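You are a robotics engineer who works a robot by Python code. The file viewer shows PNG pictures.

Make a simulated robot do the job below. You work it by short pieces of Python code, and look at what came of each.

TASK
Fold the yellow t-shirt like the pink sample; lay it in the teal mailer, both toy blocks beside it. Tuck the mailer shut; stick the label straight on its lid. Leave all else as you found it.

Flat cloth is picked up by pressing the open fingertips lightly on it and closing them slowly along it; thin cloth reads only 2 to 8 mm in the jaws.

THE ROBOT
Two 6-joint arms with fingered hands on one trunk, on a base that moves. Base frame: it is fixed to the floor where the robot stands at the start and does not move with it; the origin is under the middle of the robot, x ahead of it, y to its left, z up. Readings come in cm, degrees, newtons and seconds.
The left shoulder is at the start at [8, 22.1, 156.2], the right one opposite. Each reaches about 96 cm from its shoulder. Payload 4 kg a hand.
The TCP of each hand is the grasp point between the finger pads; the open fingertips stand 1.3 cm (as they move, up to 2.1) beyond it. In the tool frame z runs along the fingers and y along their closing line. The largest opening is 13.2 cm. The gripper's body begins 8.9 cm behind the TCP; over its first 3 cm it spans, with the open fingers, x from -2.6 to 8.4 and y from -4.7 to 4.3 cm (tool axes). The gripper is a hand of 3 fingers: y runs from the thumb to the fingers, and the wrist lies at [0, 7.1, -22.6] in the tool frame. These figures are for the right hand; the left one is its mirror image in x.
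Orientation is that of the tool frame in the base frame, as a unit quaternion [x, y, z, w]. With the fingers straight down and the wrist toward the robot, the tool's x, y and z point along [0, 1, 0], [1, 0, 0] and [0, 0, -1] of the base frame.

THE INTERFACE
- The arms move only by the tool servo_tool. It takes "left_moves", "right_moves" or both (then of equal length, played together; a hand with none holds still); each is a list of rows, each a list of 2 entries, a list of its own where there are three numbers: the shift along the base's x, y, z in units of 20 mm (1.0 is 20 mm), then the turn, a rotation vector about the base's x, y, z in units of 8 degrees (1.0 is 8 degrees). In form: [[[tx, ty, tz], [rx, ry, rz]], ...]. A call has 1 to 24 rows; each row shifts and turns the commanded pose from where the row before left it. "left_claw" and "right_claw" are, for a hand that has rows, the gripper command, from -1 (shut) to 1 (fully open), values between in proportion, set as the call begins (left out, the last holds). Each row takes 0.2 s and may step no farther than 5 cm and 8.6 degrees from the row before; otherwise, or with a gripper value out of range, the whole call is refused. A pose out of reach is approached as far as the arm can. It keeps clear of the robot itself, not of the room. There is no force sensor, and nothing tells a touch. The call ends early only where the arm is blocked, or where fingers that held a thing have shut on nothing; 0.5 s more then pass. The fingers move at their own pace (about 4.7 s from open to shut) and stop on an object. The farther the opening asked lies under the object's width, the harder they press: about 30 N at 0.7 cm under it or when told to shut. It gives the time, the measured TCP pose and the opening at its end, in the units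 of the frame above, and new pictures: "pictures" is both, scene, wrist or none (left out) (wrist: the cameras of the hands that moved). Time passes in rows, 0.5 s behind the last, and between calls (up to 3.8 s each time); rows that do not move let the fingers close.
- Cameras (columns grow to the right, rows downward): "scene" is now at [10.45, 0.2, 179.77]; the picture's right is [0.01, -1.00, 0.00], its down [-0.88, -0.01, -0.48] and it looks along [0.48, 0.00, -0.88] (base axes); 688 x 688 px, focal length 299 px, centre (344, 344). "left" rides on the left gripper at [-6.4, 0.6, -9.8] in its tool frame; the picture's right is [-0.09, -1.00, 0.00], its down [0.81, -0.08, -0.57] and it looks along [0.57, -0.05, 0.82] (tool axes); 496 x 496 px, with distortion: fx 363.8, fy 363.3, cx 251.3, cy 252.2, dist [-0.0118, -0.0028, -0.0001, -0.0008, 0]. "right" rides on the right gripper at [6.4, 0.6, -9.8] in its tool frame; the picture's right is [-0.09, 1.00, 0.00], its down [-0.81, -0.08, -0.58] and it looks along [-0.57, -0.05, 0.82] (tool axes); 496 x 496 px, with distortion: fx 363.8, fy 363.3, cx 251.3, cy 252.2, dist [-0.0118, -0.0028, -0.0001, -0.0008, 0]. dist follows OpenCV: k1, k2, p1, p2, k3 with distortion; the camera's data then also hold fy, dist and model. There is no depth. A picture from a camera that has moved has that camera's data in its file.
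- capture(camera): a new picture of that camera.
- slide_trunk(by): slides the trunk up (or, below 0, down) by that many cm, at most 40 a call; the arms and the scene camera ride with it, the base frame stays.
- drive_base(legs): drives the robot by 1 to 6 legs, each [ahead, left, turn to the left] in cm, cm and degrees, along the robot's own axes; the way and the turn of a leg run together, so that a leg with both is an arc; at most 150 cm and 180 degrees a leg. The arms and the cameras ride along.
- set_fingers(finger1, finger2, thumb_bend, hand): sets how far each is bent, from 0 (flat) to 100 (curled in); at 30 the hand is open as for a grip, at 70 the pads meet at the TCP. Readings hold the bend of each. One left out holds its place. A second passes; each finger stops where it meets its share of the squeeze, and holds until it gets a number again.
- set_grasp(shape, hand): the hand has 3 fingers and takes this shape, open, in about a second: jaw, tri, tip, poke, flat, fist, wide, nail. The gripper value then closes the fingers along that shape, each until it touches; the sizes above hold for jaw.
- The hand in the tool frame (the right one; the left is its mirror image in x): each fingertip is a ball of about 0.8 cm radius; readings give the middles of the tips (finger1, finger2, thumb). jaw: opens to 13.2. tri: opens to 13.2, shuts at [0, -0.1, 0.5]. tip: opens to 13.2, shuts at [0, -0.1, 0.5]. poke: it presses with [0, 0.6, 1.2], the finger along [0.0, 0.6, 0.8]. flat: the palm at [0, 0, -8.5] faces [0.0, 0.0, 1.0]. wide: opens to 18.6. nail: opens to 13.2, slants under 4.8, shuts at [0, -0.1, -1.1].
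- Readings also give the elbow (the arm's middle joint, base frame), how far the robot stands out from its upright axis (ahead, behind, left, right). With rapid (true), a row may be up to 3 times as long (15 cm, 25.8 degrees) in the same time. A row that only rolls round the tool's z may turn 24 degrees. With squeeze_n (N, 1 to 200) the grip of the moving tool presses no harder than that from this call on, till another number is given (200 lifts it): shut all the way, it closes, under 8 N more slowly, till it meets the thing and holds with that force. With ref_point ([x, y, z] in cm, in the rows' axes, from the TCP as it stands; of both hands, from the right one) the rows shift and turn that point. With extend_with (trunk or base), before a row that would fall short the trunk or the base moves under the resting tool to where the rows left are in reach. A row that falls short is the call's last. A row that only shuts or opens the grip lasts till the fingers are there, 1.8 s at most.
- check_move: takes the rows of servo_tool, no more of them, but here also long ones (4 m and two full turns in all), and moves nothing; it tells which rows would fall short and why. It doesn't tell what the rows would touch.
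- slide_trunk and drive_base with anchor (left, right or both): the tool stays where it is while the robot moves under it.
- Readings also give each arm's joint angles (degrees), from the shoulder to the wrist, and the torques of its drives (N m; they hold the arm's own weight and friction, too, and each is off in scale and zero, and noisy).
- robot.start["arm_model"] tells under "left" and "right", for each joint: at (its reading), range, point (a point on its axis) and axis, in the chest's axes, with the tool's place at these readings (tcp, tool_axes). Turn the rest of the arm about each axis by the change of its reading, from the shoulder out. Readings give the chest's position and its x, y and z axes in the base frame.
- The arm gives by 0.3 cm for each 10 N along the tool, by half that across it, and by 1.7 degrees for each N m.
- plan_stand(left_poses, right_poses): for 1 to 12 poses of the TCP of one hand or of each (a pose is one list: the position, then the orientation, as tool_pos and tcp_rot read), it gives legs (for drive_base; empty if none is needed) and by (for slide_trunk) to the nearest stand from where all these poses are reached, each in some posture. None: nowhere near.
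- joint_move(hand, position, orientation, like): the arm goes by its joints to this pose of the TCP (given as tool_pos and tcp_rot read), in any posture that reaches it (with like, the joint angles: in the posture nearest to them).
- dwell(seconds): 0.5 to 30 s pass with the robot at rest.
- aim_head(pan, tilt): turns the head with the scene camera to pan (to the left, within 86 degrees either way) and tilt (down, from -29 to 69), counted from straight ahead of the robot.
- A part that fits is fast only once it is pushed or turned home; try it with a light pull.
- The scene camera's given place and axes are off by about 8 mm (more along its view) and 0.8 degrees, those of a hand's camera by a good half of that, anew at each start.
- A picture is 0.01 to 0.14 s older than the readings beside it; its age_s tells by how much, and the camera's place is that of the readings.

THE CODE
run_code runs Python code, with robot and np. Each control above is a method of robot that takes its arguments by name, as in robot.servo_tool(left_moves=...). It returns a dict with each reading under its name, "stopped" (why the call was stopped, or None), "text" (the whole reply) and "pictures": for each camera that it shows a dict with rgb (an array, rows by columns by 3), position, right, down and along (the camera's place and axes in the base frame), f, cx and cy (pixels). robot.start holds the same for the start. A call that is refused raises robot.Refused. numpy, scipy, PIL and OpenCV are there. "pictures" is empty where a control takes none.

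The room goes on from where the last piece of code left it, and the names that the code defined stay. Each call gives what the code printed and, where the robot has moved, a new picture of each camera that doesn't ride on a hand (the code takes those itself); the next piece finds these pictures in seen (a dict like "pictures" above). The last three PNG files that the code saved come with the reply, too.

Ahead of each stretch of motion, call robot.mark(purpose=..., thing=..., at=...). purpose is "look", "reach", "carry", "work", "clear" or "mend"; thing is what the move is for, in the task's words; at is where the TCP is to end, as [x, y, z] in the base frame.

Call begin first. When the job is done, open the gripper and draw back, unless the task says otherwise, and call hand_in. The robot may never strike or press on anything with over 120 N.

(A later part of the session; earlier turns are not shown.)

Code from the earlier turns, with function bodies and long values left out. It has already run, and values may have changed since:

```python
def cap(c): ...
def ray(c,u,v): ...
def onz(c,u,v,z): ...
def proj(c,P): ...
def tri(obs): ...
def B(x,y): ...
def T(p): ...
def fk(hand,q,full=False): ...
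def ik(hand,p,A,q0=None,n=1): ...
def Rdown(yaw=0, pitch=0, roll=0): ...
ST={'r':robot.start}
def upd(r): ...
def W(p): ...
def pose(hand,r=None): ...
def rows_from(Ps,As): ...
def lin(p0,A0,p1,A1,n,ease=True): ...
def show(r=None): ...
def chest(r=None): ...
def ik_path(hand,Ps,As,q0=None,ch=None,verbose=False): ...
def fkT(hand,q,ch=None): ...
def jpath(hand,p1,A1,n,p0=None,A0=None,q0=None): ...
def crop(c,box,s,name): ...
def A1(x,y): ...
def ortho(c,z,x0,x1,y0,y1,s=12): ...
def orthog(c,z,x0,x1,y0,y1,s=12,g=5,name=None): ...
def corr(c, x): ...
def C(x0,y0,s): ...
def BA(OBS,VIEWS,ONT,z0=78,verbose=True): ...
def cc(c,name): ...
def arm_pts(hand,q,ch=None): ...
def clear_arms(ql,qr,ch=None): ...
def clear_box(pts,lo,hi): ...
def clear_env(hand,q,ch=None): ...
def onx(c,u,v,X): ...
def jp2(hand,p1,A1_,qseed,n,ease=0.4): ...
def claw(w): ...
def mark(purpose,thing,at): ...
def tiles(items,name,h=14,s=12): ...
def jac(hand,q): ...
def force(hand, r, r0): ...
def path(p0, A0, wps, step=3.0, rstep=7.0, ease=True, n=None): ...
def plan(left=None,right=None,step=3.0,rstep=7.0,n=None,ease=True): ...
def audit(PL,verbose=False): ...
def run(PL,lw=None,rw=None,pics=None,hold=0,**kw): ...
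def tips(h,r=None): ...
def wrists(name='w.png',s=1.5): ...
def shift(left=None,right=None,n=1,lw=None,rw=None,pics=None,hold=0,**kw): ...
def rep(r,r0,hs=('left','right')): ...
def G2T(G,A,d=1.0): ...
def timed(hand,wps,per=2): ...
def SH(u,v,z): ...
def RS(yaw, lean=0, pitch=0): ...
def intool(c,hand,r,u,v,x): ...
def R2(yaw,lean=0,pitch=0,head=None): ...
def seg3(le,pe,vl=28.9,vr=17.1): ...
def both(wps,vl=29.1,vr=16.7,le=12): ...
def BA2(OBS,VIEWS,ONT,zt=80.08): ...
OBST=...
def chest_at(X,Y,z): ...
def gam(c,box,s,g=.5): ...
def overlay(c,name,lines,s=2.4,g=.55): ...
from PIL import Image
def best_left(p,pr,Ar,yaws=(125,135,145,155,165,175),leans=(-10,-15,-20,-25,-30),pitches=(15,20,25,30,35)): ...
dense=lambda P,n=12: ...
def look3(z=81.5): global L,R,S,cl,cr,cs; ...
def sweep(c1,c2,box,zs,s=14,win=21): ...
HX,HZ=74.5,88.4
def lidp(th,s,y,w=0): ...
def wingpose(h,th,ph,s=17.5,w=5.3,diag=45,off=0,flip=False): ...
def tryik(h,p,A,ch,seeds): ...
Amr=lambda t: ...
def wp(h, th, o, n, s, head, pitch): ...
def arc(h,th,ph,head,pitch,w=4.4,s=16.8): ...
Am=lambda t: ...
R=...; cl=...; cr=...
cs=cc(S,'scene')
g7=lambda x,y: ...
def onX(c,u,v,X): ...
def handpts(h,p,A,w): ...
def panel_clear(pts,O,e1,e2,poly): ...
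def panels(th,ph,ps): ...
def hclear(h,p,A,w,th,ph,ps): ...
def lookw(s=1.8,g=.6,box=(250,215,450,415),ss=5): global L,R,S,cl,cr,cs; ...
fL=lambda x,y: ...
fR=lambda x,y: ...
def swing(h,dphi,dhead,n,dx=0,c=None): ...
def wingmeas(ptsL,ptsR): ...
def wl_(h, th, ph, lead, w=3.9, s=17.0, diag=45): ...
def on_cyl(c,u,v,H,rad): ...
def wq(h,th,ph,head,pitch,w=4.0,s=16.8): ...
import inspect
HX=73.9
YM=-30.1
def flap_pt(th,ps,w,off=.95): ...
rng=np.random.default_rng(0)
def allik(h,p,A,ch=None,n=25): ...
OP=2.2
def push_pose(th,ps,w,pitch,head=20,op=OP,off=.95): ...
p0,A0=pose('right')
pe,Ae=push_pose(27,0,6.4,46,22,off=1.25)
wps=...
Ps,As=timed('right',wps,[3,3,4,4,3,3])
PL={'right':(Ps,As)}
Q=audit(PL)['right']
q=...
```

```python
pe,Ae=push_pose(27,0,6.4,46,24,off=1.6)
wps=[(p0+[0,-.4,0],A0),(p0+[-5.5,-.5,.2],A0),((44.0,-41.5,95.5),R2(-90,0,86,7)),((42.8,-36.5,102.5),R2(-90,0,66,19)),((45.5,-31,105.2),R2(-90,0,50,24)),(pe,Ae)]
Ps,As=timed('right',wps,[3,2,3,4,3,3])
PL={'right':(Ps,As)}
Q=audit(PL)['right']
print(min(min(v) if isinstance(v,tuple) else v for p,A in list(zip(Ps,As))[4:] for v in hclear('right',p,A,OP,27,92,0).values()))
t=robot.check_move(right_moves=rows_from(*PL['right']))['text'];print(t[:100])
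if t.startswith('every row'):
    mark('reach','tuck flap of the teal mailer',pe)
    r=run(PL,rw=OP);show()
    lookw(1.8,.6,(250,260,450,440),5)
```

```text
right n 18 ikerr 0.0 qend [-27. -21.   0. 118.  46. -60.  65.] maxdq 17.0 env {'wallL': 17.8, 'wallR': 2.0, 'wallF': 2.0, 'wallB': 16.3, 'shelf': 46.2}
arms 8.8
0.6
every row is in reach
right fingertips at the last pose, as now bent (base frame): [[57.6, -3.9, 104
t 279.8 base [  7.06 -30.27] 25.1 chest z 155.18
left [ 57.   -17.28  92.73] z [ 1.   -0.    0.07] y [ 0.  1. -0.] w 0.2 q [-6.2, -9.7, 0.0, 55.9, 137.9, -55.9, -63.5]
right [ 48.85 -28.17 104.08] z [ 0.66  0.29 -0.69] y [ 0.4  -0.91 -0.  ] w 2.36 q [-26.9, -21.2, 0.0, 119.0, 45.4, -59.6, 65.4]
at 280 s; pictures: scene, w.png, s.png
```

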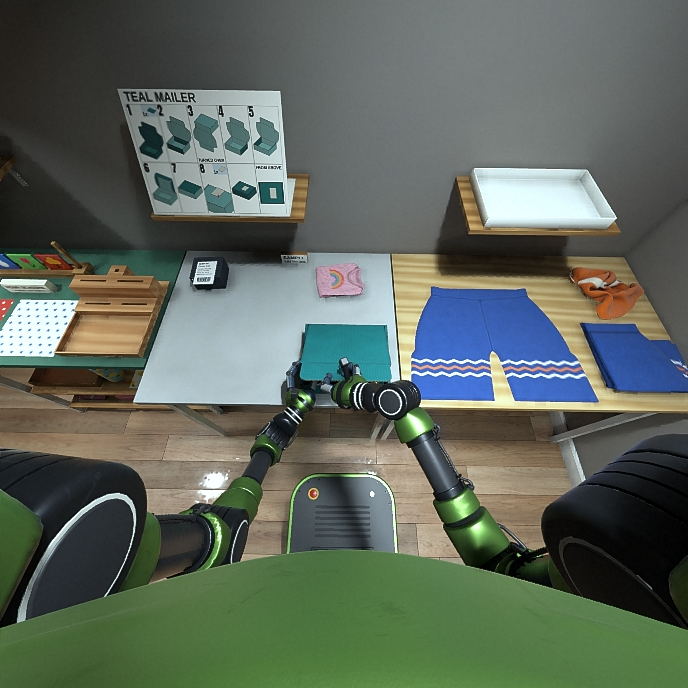

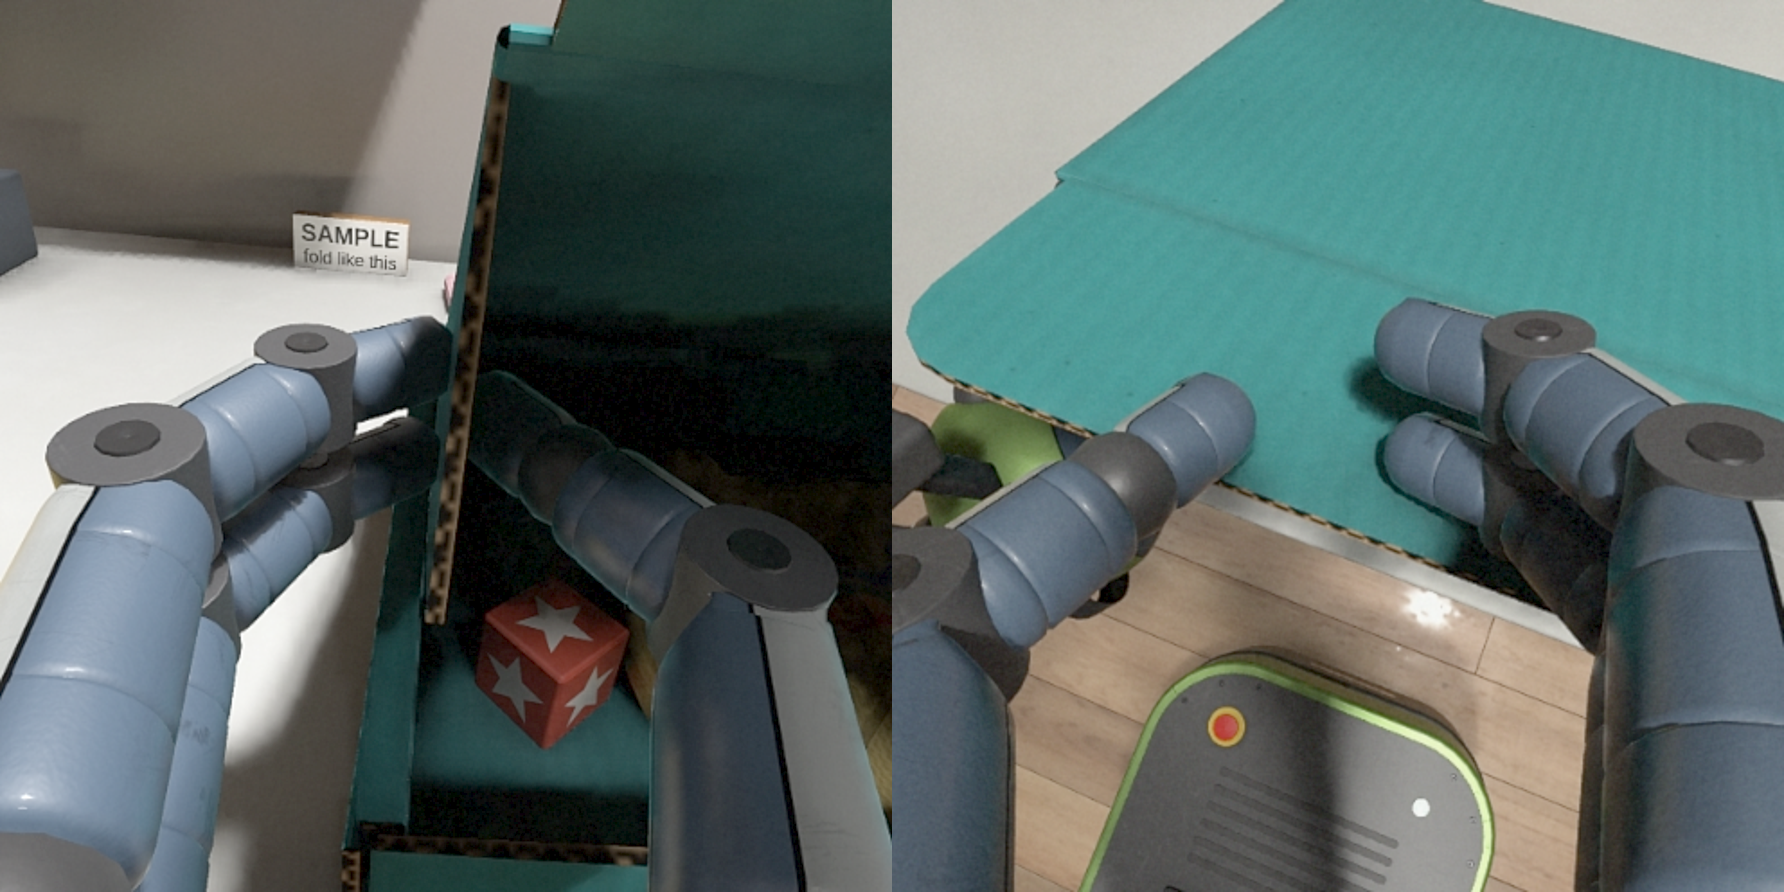

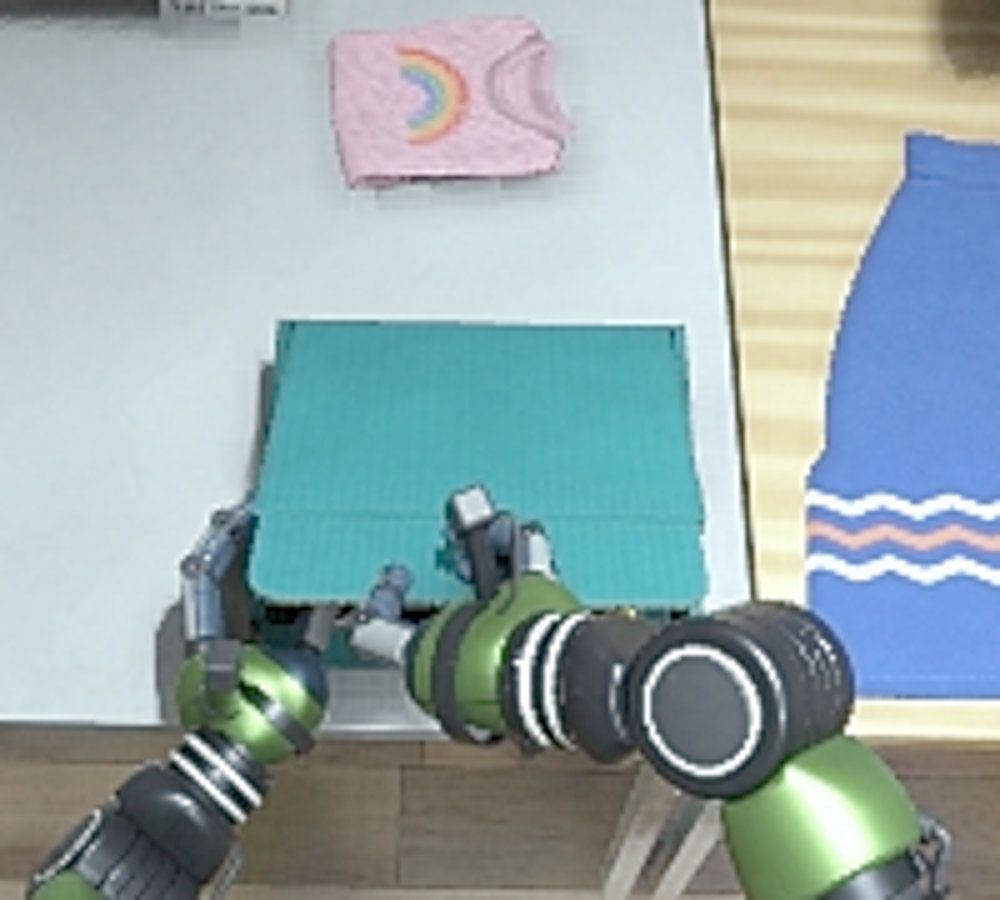

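```python
sp=lambda x,y:(250+x/5-.5,260+y/5-.5)
for nm,(x,y) in dict(BL=(278,321),BR=(684,326)).items(): print(nm,T(onz(cs,*sp(x,y),88.3)).round(2))
for nm,(x,y) in dict(BLold=(267,319),BRold=(674,327)).items(): print(nm,T(onz(cs,*sp(x,y),88.3)).round(2))
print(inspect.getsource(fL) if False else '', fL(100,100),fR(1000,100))
P,e=tri([(cr,*fR(1058,177)),(cl,*fL(503,27))]);print('crease left corner',T(P).round(2),e)
P,e=tri([(cr,*fR(1058,177)),(cs,*sp(252,512))]);print('crease left corner',T(P).round(2),e)
for (x,y) in [(1058,177),(1250,243),(1400,295),(1700,400)]: print('crease',on_cyl(cr,*fR(x,y),np.array([73.9,88.4]),22.2))
for (x,y) in [(930,365),(1090,435),(1230,487),(1450,570)]: print('tip',on_cyl(cr,*fR(x,y),np.array([73.9,88.4]),29.8))
print('scene crease',on_cyl(cs,*sp(252,512),np.array([73.9,88.4]),22.2),on_cyl(cs,*sp(702,520),np.array([73.9,88.4]),22.2))
print('front wall', [T(onz(cl,*fL(x,y),88.25)).round(2) for x,y in [(380,843),(640,850),(345,850),(410,822)]])
print(tips('right').round(2))
Image.fromarray(gam(R,(230,180,400,350),6,.7)).save('z.png')
```

```text
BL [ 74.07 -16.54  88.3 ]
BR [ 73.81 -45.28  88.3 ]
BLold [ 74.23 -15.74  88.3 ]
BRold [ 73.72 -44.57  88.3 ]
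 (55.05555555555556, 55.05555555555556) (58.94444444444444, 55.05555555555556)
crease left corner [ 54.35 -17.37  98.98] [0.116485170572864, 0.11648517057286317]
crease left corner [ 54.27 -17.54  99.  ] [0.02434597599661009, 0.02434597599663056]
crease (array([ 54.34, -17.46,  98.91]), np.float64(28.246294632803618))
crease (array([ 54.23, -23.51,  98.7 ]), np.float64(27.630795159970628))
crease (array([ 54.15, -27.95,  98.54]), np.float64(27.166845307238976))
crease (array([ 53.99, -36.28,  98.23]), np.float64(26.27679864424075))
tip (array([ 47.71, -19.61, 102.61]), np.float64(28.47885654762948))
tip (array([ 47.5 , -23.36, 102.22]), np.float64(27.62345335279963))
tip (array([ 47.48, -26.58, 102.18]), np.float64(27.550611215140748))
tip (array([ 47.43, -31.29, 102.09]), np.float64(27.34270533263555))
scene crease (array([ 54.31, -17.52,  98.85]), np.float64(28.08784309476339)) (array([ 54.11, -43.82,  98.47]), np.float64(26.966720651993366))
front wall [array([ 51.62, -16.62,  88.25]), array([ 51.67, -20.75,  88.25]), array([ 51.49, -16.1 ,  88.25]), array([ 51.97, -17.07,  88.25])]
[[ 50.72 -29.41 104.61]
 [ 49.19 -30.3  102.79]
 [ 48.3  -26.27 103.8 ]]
at 280 s; pictures: z.png
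```

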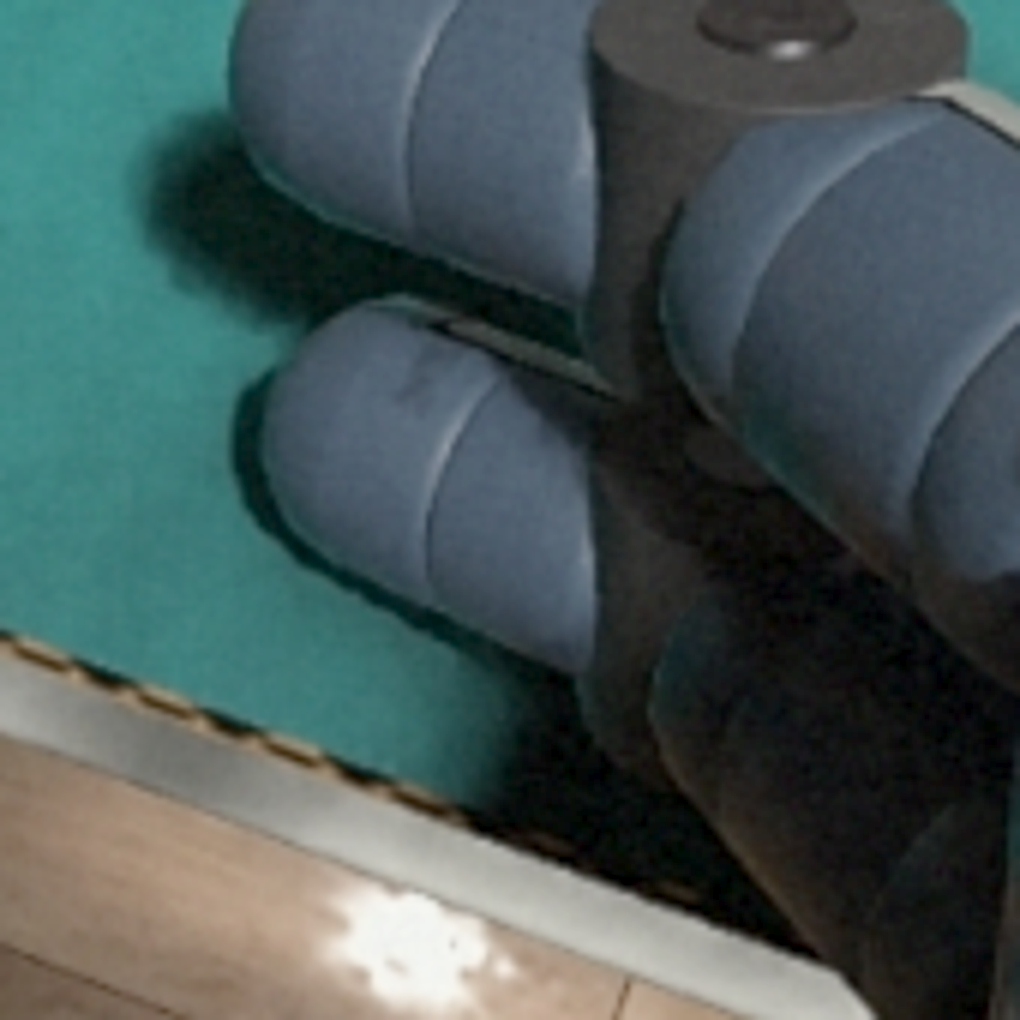

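```python
HXs={'left':74.05,'right':73.8};YC={'left':-17.5,'right':-44.1};HX=73.93;YM=-30.8
OBST.update({'wallL':([51.5,-17.2,80],[74.2,-16.1,88.3]),'wallR':([51.3,-45.3,80],[74,-44.2,88.3]),'wallF':([51.3,-45.3,80],[51.7,-16.1,88.3]),'wallB':([73.7,-45.3,80],[74.1,-16.1,88.4])})
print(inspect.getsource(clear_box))
ql=np.array(ST['r']['left_joint angles'])
for ln,pt,hd in [(-10,25,-11),(-15,20,-11),(-20,15,-10),(-10,35,-5),(-20,25,0),(0,25,-10),(-25,10,-5)]:
    A=R2(90,ln,pt,hd)
    # finger2 ball behind the wall's middle
    for X in np.arange(74,80,.05):
        p=np.array([X,YM,86.4])-A@np.array([1.2,OP/2+.8,.5])
        P=handpts('left',p,A,OP);c=clear_box(P,*OBST['wallB'])
        if c.min()>.15:break
    print(ln,pt,hd,p.round(1),'contact pt',c.argmin(),P[c.argmin()].round(1),'tipz',P[[0,15,30],2].round(1),'c',c[:15].min().round(1),c[15:30].min().round(1),c[30:45].min().round(1),allik('left',p,A,n=10),hclear('left',p,A,OP,27,90,0))
```

```text
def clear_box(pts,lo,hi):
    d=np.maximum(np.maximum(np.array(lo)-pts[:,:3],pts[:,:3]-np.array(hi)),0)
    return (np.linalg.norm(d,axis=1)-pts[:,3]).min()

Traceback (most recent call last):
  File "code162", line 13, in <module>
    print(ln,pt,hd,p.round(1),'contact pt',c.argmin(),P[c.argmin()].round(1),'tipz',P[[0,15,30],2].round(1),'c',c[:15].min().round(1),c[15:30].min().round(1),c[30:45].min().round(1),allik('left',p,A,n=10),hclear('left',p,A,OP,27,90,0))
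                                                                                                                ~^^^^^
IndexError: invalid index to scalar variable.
at 280 s; pictures: none, as the robot has not moved
```

```python
def cbox(pts,lo,hi):
    d=np.maximum(np.maximum(np.array(lo)-pts[:,:3],pts[:,:3]-np.array(hi)),0)
    return np.linalg.norm(d,axis=1)-pts[:,3]
for ln,pt,hd in [(-10,25,-11),(-15,20,-11),(-20,15,-10),(-10,35,-5),(-20,25,0),(0,25,-10),(-25,10,-5)]:
    A=R2(90,ln,pt,hd)
    for X in np.arange(74,80,.05):
        p=np.array([X,YM,86.4])-A@np.array([1.2,OP/2+.8,.5])
        P=handpts('left',p,A,OP);c=cbox(P,*OBST['wallB'])
        if c.min()>.15:break
    print(ln,pt,hd,p.round(1),'contact pt',c.argmin(),P[c.argmin()].round(1),'tipz',P[[0,15,30],2].round(1),'c',c[:15].min().round(1),c[15:30].min().round(1),c[30:45].min().round(1),allik('left',p,A,n=10),hclear('left',p,A,OP,27,90,0))
```

```text
-10 25 -11 [ 76.1 -32.7  87.7] contact pt 33 [ 74.9 -35.5  89.    0.9] tipz [86.4 87.4 87.6] c 0.2 2.5 0.2 [] {'lid': (0.1, 0.1, 3.6), 'box': 7.6}
-15 20 -11 [ 75.9 -32.6  87.7] contact pt 7 [ 75.2 -27.6  88.8   1. ] tipz [86.4 87.2 87.8] c 0.2 2.5 0.2 [] {'lid': (0.1, 0.1, 4.3), 'box': 7.9}
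-20 15 -10 [ 75.8 -32.5  87.8] contact pt 7 [ 75.2 -27.5  88.6   1. ] tipz [86.4 87.  88.1] c 0.2 2.5 0.3 [] {'lid': (0.1, 0.3, 4.8), 'box': 8.2}
-10 35 -5 [ 77.  -32.6  87.8] contact pt 8 [ 74.9 -27.5  89.3   1. ] tipz [86.4 87.8 87.7] c 0.2 2.5 0.8 [] {'lid': (0.1, 0.8, 2.1), 'box': 7.5}
-20 25 0 [ 77.  -32.4  87.9] contact pt 8 [ 75.1 -27.1  89.    1. ] tipz [86.4 87.4 88.2] c 0.2 2.6 1.6 [] {'lid': (0.1, 1.5, 3.6), 'box': 8.3}
0 25 -10 [ 76.4 -32.8  87.4] contact pt 6 [ 75.2 -28.6  88.8   0.9] tipz [86.4 87.4 87. ] c 0.2 2.6 0.2 [] {'lid': (0.1, 0.2, 3.4), 'box': 6.6}
-25 10 -5 [ 76.1 -32.4  87.8] contact pt 7 [ 75.2 -27.3  88.4   1. ] tipz [86.4 86.8 88.3] c 0.2 2.6 0.9 [] {'lid': (0.1, 0.9, 5.2), 'box': 8.2}
at 280 s; pictures: none, as the robot has not moved
```

```python
seeds=[[-30,40,0,20,20,-70,110],[-30,40,0,20,90,-50,30],[-30,30,0,30,140,-50,-40]]
for Y in (-30,-29,-28):
  for ln,pt,hd in [(-10,25,-11),(-15,25,-15),(-20,25,-15),(-10,35,-15),(-20,30,-18)]:
    A=R2(90,ln,pt,hd)
    for X in np.arange(74,80,.05):
        p=np.array([X,Y,87.5])
        P=handpts('left',p,A,OP);c=cbox(P,*OBST['wallB'])
        if c.min()>.15:break
    q,e=tryik('left',p,A,None,seeds)
    print(Y,ln,pt,hd,p.round(1),'c',c[:15].min().round(1),P[c[:15].argmin(),1:3].round(1),c[30:45].min().round(1),P[30+c[30:45].argmin(),1:3].round(1),q.round(),round(e,2),hclear('left',p,A,OP,27,90,0))
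```

```text
-30 -10 25 -11 [ 76.2 -30.   87.5] c 0.2 [-25.1  88.8] 0.2 [-32.9  88.9] [-10.  43.   0.  12.  67. -55.  36.] 1.64 {'lid': (0.1, 0.1, 3.5), 'box': 6.3}
-30 -15 25 -15 [ 76.3 -30.   87.5] c 0.7 [-24.5  89. ] 0.2 [-32.6  89.1] [ -8.  43.   0.  12.  68. -63.  32.] 3.15 {'lid': (0.6, 0.1, 3.6), 'box': 6.1}
-30 -20 25 -15 [ 76.2 -30.   87.5] c 0.7 [-23.9  89.1] 0.2 [-32.2  88.8] [ -7.  42.   0.  12.  70. -67.  30.] 4.12 {'lid': (0.7, 0.1, 3.5), 'box': 5.8}
-30 -10 35 -15 [ 76.8 -30.   87.5] c 0.7 [-24.6  89. ] 0.2 [-33.   89.2] [ -9.  41.   0.  12.  73. -56.  21.] 1.59 {'lid': (0.6, 0.1, 2.1), 'box': 6.1}
-30 -20 30 -18 [ 76.5 -30.   87.5] c 1.1 [-23.8  89. ] 0.2 [-32.1  88.8] [ -6.  42.   0.  12.  71. -68.  24.] 4.33 {'lid': (1.0, 0.1, 2.9), 'box': 5.7}
-29 -10 25 -11 [ 76.2 -29.   87.5] c 0.2 [-24.1  88.8] 0.2 [-31.9  88.9] [ -9.  43.   0.  12.  67. -56.  36.] 1.53 {'lid': (0.1, 0.1, 3.5), 'box': 5.4}
-29 -15 25 -15 [ 76.3 -29.   87.5] c 0.7 [-23.5  89. ] 0.2 [-31.6  89.1] [ -7.  43.   0.  12.  67. -63.  32.] 3.07 {'lid': (0.6, 0.1, 3.6), 'box': 5.1}
-29 -20 25 -15 [ 76.2 -29.   87.5] c 0.7 [-22.9  89.1] 0.2 [-31.2  88.8] [ -6.  42.   0.  12.  70. -68.  30.] 4.05 {'lid': (0.7, 0.1, 3.5), 'box': 4.9}
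-29 -10 35 -15 [ 76.8 -29.   87.5] c 0.7 [-23.6  89. ] 0.2 [-32.   89.2] [ -8.  41.   0.  12.  72. -56.  21.] 1.49 {'lid': (0.6, 0.1, 2.1), 'box': 5.2}
-29 -20 30 -18 [ 76.5 -29.   87.5] c 1.1 [-22.8  89. ] 0.2 [-31.1  88.8] [ -5.  42.   0.  12.  70. -69.  24.] 4.26 {'lid': (1.0, 0.1, 2.9), 'box': 4.8}
-28 -10 25 -11 [ 76.2 -28.   87.5] c 0.2 [-23.1  88.8] 0.2 [-30.9  88.9] [ -8.  43.   0.  12.  66. -57.  35.] 1.43 {'lid': (0.1, 0.1, 3.5), 'wL': (4.0, 11.4, 6.3), 'box': 4.4}
-28 -15 25 -15 [ 76.3 -28.   87.5] c 0.7 [-22.5  89. ] 0.2 [-30.6  89.1] [ -6.  43.   0.  12.  67. -64.  32.] 2.99 {'lid': (0.6, 0.1, 3.6), 'wL': (3.7, 10.5, 5.6), 'box': 4.2}
-28 -20 25 -15 [ 76.2 -28.   87.5] c 0.7 [-21.9  89.1] 0.2 [-30.2  88.8] [ -5.  42.   0.  12.  69. -68.  30.] 3.99 {'lid': (0.6, 0.1, 3.5), 'wL': (3.5, 9.9, 4.9), 'box': 3.9}
-28 -10 35 -15 [ 76.8 -28.   87.5] c 0.7 [-22.6  89. ] 0.2 [-31.   89.2] [ -7.  41.   0.  12.  72. -57.  21.] 1.4 {'lid': (0.6, 0.1, 2.1), 'wL': (3.8, 10.3, 4.6), 'box': 4.2}
-28 -20 30 -18 [ 76.5 -28.   87.5] c 1.1 [-21.8  89. ] 0.2 [-30.1  88.8] [ -4.  42.   0.  12.  70. -70.  23.] 4.21 {'lid': (1.0, 0.1, 2.9), 'wL': (3.4, 9.2, 4.2), 'box': 3.9}
at 280 s; pictures: none, as the robot has not moved
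```

```python
for Y in (-29,):
  for ln,pt,hd in [(0,25,-11),(5,25,-11),(10,25,-11),(5,35,-11),(10,35,-11),(15,30,-11),(10,40,-8)]:
    A=R2(90,ln,pt,hd)
    for X in np.arange(74,80,.05):
        p=np.array([X,Y,87.0])
        P=handpts('left',p,A,OP);c=cbox(P,*OBST['wallB'])
        if c.min()>.15:break
    q,e=tryik('left',p,A,None,seeds)
    print(Y,ln,pt,hd,p.round(1),'c',c[:15].min().round(1),P[c[:15].argmin(),1:3].round(1),c[30:45].min().round(1),P[30+c[30:45].argmin(),1:3].round(1),q.round(),round(e,2),hclear('left',p,A,OP,27,90,0))
```

```text
-29 0 25 -11 [ 76.7 -29.   87. ] c 0.3 [-24.5  89. ] 0.2 [-32.7  88.9] [-13.  43.   0.  12.  60. -47.  43.] 0.84 {'lid': (0.3, 0.1, 3.2), 'box': 6.0}
-29 5 25 -11 [ 76.7 -29.   87. ] c 0.4 [-24.9  88.7] 0.2 [-33.1  89.2] [-15.  43.   0.  12.  54. -42.  48.] 0.5 {'lid': (0.3, 0.1, 3.1), 'box': 6.4}
-29 10 25 -11 [ 76.9 -29.   87. ] c 0.5 [-25.1  89. ] 0.2 [-33.3  88.9] [-17.  44.   0.  12.  48. -38.  55.] 0.42 {'lid': (0.4, 0.1, 3.0), 'box': 6.9}
-29 5 35 -11 [ 77.3 -29.   87. ] c 0.3 [-24.6  88.9] 0.2 [-33.  89.] [-15.  36.   0.  23.  60. -38.  40.] 0.0 {'lid': (0.2, 0.1, 1.5), 'box': 6.1}
-29 10 35 -11 [ 77.4 -29.   87. ] c 0.3 [-24.9  89.2] 0.2 [-33.5  89.2] [-17.  35.   0.  25.  53. -34.  48.] 0.0 {'lid': (0.3, 0.1, 1.4), 'box': 6.6}
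-29 15 30 -11 [ 77.2 -29.   87. ] c 0.5 [-25.3  89. ] 0.2 [-33.8  89. ] [-19.  41.   0.  15.  44. -31.  58.] 0.0 {'lid': (0.4, 0.1, 2.1), 'box': 7.2}
-29 10 40 -8 [ 77.7 -29.   87. ] c 0.2 [-25.   88.9] 0.4 [-33.9  89.6] [-18.  33.   0.  26.  58. -28.  43.] 0.0 {'lid': (0.1, 0.3, 0.6), 'box': 6.6}
at 280 s; pictures: none, as the robot has not moved
```

```python
AB=R2(90,8,33,-9)
for X in np.arange(74,80,.05):
    pB=np.array([X,-28.8,87.0]);c=cbox(handpts('left',pB,AB,OP),*OBST['wallB'])
    if c.min()>.3:break
print(pB,c[:15].min(),c[30:45].min())
p0,A0=pose('left')
wps=[(p0+[0,.3,0],A0),(p0+[-5.6,.3,.3],A0),((50.5,-10.5,94.5),R2(90,0,88,-4)),((61,-8.5,98),R2(90,3,66,-9)),((73,-15,97.5),R2(90,7,44,-9)),((78.3,-26,92),R2(90,8,35,-9)),(pB,AB)]
Ps,As=timed('left',wps,[3,2,3,4,4,4,3])
PL={'left':(Ps,As)}
Q=audit(PL)['left']
for i,(p,A,q) in enumerate(zip(Ps,As,Q)): print(i,p.round(1),q.round(),hclear('left',p,A,OP,28,88,0))
def arm_panel(h,q,th,ps):
    P=arm_pts(h,q)[:19];return round(min(panel_clear(P,*v).min() for v in panels(th,90,ps).values()),1)
print([arm_panel('left',q,28,0) for q in Q])
t=robot.check_move(left_moves=rows_from(*PL['left']))['text'];print(t[:300])
```

```text
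[ 77.35 -28.8   87.  ] 0.3088840588581647 0.3712299552875207
left n 23 ikerr 0.0 qend [-16.  36.   0.  24.  53. -36.  50.] maxdq 16.0 env {'wallL': 2.2, 'wallR': 10.6, 'wallF': 2.2, 'wallB': 0.6, 'shelf': 18.1}
arms 5.2
0 [ 57.  -17.3  92.7] [ -6.  -9.   0.  55. 138. -56. -63.] {'lid': (2.6, 3.0, 6.5), 'wL': (1.0, 0.9, 5.1), 'tuck': (5.3, 5.1, 2.5), 'box': 2.5}
1 [ 57.  -17.1  92.7] [ -6.  -9.   0.  55. 137. -56. -63.] {'lid': (2.6, 3.0, 6.5), 'wL': (1.1, 0.7, 5.1), 'tuck': (5.4, 5.1, 2.5), 'box': 2.6}
2 [ 57.  -17.   92.7] [ -5.  -9.   0.  55. 137. -57. -63.] {'lid': (2.7, 3.0, 6.5), 'wL': (1.2, 0.6, 5.1), 'tuck': (5.4, 5.1, 2.6), 'box': 2.6}
3 [ 57.  -17.   92.7] [ -5.  -9.   0.  55. 137. -57. -63.] {'lid': (2.7, 3.0, 6.5), 'wL': (1.3, 0.6, 5.1), 'tuck': (5.4, 5.1, 2.6), 'box': 2.6}
4 [ 54.3 -17.   92.8] [ -6. -13.   0.  59. 138. -56. -64.] {'lid': (3.7, 4.2, 9.1), 'wL': (1.2, 0.6, 7.7), 'box': 2.7}
5 [ 51.4 -17.   93. ] [ -7. -17.   0.  62. 140. -56. -65.] {'wL': (2.1, 2.0, 10.7), 'box': 2.9}
6 [ 50.9 -15.5  93.4] [  1. -19.   0.  67. 128. -58. -56.] {'wL': (3.6, 2.1, 11.4), 'box': 3.8}
7 [ 50.6 -12.6  93.9] [ 15. -21.   0.  71. 112. -66. -45.] {'wL': (6.3, 3.5, 12.5), 'box': 5.0}
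8 [ 50.5 -10.5  94.5] [ 25. -21.   0.  74. 102. -72. -37.] {'box': 6.1}
9 [51.6 -9.7 95.4] [ 26. -23.   0.  82.  95. -70. -26.] {'box': 7.0}
10 [54.4 -9.1 96.6] [ 24. -21.   0.  88.  88. -67. -13.] {'box': 8.3}
11 [57.8 -8.7 97.6] [ 21. -18.   0.  91.  81. -65.  -1.] {'lid': (9.7, 3.4, 8.6), 'wL': (9.8, 3.7, 9.1), 'tuck': (11.0, 3.9, 6.4), 'box': 9.5}
12 [61.  -8.5 98. ] [ 18. -13.   0.  92.  74. -64.  11.] {'lid': (9.9, 3.7, 7.3), 'wL': (10.0, 3.9, 7.7), 'box': 10.1}
13 [64.1 -9.1 98. ] [ 14.  -9.   0.  91.  67. -62.  22.] {'box': 9.8}
14 [ 67.5 -10.7  97.9] [  9.  -4.   0.  89.  60. -60.  34.] {'box': 9.1}
15 [ 70.6 -12.8  97.7] [  4.   2.   0.  86.  53. -59.  44.] {'box': 8.3}
16 [ 73.  -15.   97.5] [ -0.   8.   0.  81.  47. -60.  54.] {'box': 7.9}
17 [ 74.9 -17.6  96.8] [ -4.  12.   0.  76.  44. -58.  58.] {'box': 6.7}
18 [ 76.6 -20.8  95.4] [ -8.  17.   0.  68.  43. -54.  61.] {'box': 5.8}
19 [ 77.8 -23.9  93.7] [-11.  22.   0.  58.  42. -50.  62.] {'box': 6.2}
20 [ 78.3 -26.   92. ] [-13.  26.   0.  49.  42. -47.  62.] {'lid': (3.7, 4.3, 6.2), 'box': 6.4}
21 [ 78.3 -27.3  90.4] [-14.  29.   0.  42.  44. -43.  60.] {'lid': (2.8, 3.2, 4.9), 'box': 6.5}
22 [ 78.  -28.3  88.8] [-16.  32.   0.  33.  48. -39.  56.] {'lid': (1.8, 1.9, 3.5), 'box': 6.6}
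23 [ 77.3 -28.8  87. ] [-16.  36.   0.  24.  53. -36.  50.] {'lid': (0.2, 0.3, 1.7), 'box': 6.3}
[np.float64(4.7), np.float64(4.7), np.float64(4.7), np.float64(4.7), np.float64(7.3), np.float64(9.0), np.float64(9.2), np.float64(9.9), np.float64(10.6), np.float64(9.5), np.float64(7.6), np.float64(6.3), np.float64(6.3), np.float64(5.9), np.float64(5.3), np.float64(5.8), np.float64(6.9), np.float64(7.4), np.float64(7.4), np.float64(6.9), np.float64(6.1), np.float64(4.8), np.float64(3.3), np.float64(1.6)]
every row is in reach
left fingertips at the last pose, as now bent (base frame): [[83.3, 8.2, 87.3], [81.4, 7.7, 85.9], [82.9, 6.4, 86.4]]
at 280 s; pictures: scene
```

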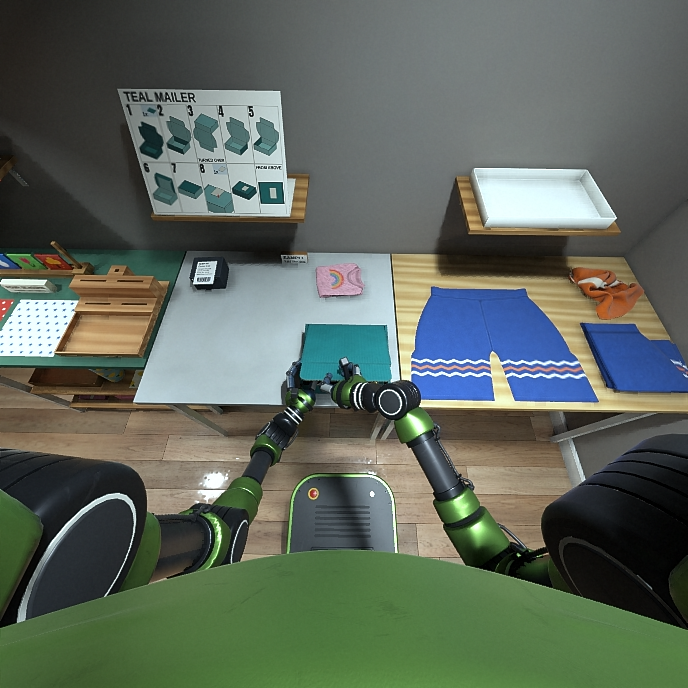

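```python
wps=[(p0+[0,.3,0],A0),(p0+[-5.6,.3,.3],A0),((50.5,-10.5,94.5),R2(90,0,90,-7))]
PL={'left':timed('left',wps,[3,2,3])}
t=robot.check_move(left_moves=rows_from(*PL['left']))['text'];print(t[:60])
if t.startswith('every row'):
    mark('clear','left wing of the teal mailer',wps[-1][0])
    r=run(PL,lw=OP);show()
    lookw(1.8,.6,(250,260,450,440),5)
    rA=r
```

```text
every row is in reach
left fingertips at the last pose, as n
t 282.1 base [  7.06 -30.27] 25.1 chest z 155.18
left [ 50.54 -10.52  94.45] z [ 0.99 -0.12  0.  ] y [0.12 0.99 0.01] w 2.24 q [27.8, -19.5, 0.0, 71.4, 99.5, -77.9, -39.5]
right [ 48.84 -28.14 104.15] z [ 0.66  0.29 -0.69] y [ 0.4  -0.91 -0.  ] w 2.24 q [-26.9, -21.2, 0.0, 119.1, 45.3, -59.6, 65.4]
at 282 s; pictures: scene, w.png, s.png
```

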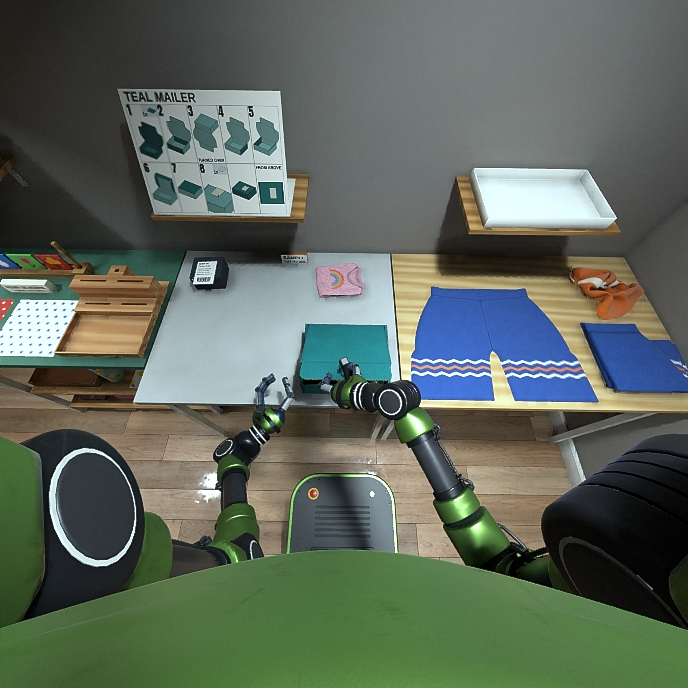

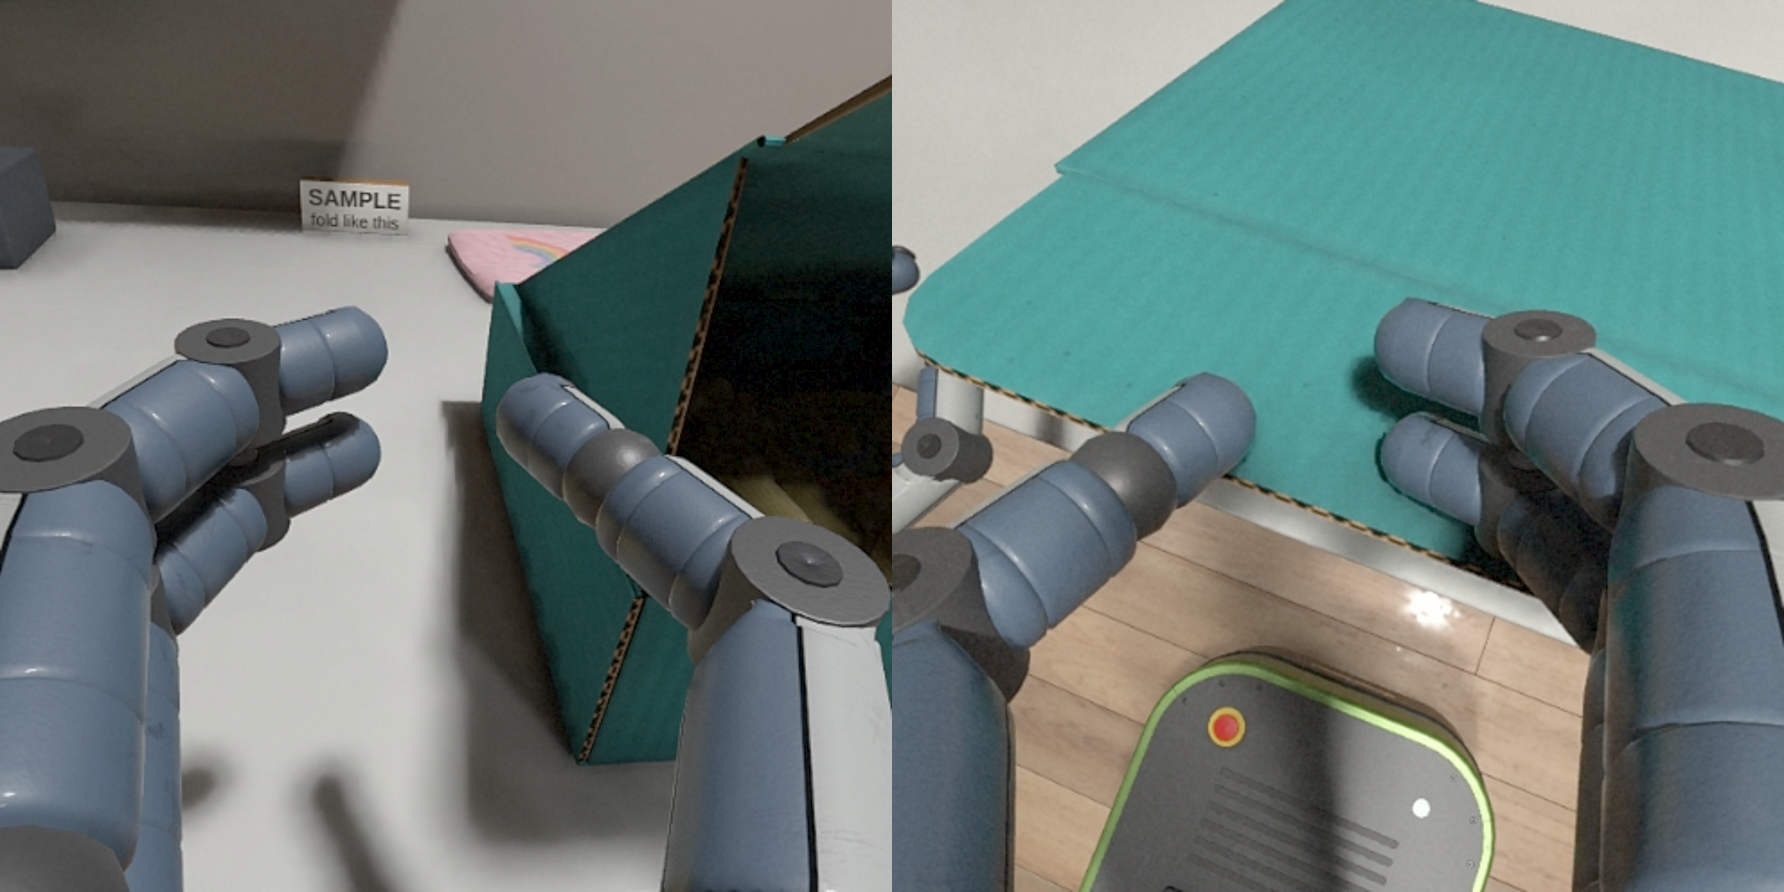

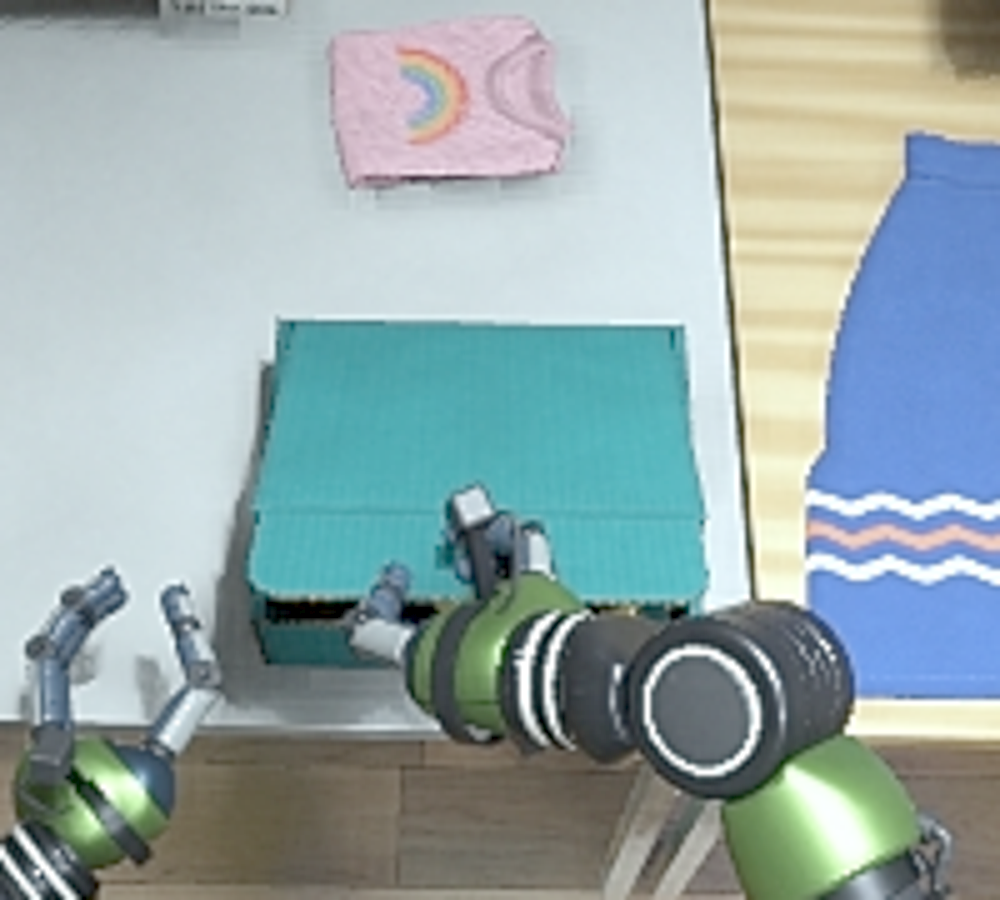

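```python
P,e=tri([(cr,*fR(1057,168)),(cl,*fL(762,137))]);P=T(P);print('crease left corner',P.round(2),e)
Hh=np.array([P[0]+np.sqrt(22.2**2-(P[2]-88.4)**2),88.4]);print(Hh)
print('tip',[on_cyl(cr,*fR(x,y),np.array([74.0,88.4]),29.8) for x,y in [(925,355),(1100,430),(1235,480),(1450,560)]])
print('crease',[on_cyl(cr,*fR(x,y),np.array([74.0,88.4]),22.2) for x,y in [(1057,168),(1250,236),(1400,286),(1750,410)]])
for nm,(x,y) in dict(BL=(277,318),BR=(684,326)).items(): print(nm,T(onz(cs,*sp(x,y),88.3)).round(2))
print('box FL bottom',T(onz(cl,*fL(583,763),80.1)).round(2),'BL top',T(onz(cl,*fL(497,284),88.3)).round(2))
print(tips('right').round(2), flap_pt(28,0,6.4,.95))
```

```text
crease left corner [ 54.52 -17.4   99.25] [0.06750224848957512, 0.06750224848957383]
[73.89 88.4 ]
tip [(array([ 47.86, -19.38, 102.71]), np.float64(28.707049878955573)), (array([ 47.66, -23.5 , 102.34]), np.float64(27.881702262889142)), (array([ 47.64, -26.59, 102.3 ]), np.float64(27.805213359413404)), (array([ 47.6 , -31.18, 102.23]), np.float64(27.65714612242753))]
crease [(array([ 54.55, -17.35,  99.1 ]), np.float64(28.800736253771426)), (array([ 54.4 , -23.41,  98.83]), np.float64(28.024620564445073)), (array([ 54.35, -27.84,  98.72]), np.float64(27.713189410050497)), (array([ 54.14, -37.49,  98.32]), np.float64(26.544937406658033))]
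BL [ 74.33 -16.44  88.3 ]
BR [ 73.81 -45.27  88.3 ]
box FL bottom [ 51.59 -16.49  80.1 ] BL top [ 74.79 -16.61  88.3 ]
[[ 50.71 -29.38 104.68]
 [ 49.3  -30.06 102.84]
 [ 48.29 -26.24 103.87]] [ 49.12 -30.8  102.67]
at 282 s; pictures: none, as the robot has not moved
```

```python
HX=73.95;YM=-30.3
def att(ps): return np.interp(ps,[0,10,25,40,55,70,85,106],[46,50,56,63,70,78,86,97]),np.interp(ps,[0,40,70,106],[24,24,21,16])
def arcpath(states):
    p0,A0=pose('right');Ps=[p0];As=[A0]
    for th,ps,w in states:
        pt,hd=att(ps);p,A=push_pose(th,ps,w,pt,hd);Ps.append(p);As.append(A)
    return Ps,As
st=[(28,ps,6.3-ps*.006) for ps in (0,5,10,16,22,28)]
PL={'right':arcpath(st)}
t=robot.check_move(right_moves=rows_from(*PL['right']))['text'];print(t[:60])
if t.startswith('every row'):
    mark('work','tuck flap of the teal mailer',PL['right'][0][-1])
    r=run(PL);rep(r,rA,('right',))
    lookw(1.8,.6,(250,260,450,440),5)
    print(tips('right').round(2))
```

```text
every row is in reach
right fingertips at the last pose, as 
right [ 47.71 -28.47 101.03] F [1.1  1.13 0.1 ] bend [63.0, 63.0, 63.0] w 2.2 tipz [101.81  99.72 100.8 ]
[[ 49.46 -29.75 101.81]
 [ 48.46 -30.37  99.72]
 [ 47.19 -26.56 100.8 ]]
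at 285 s; pictures: scene, w.png, s.png
```

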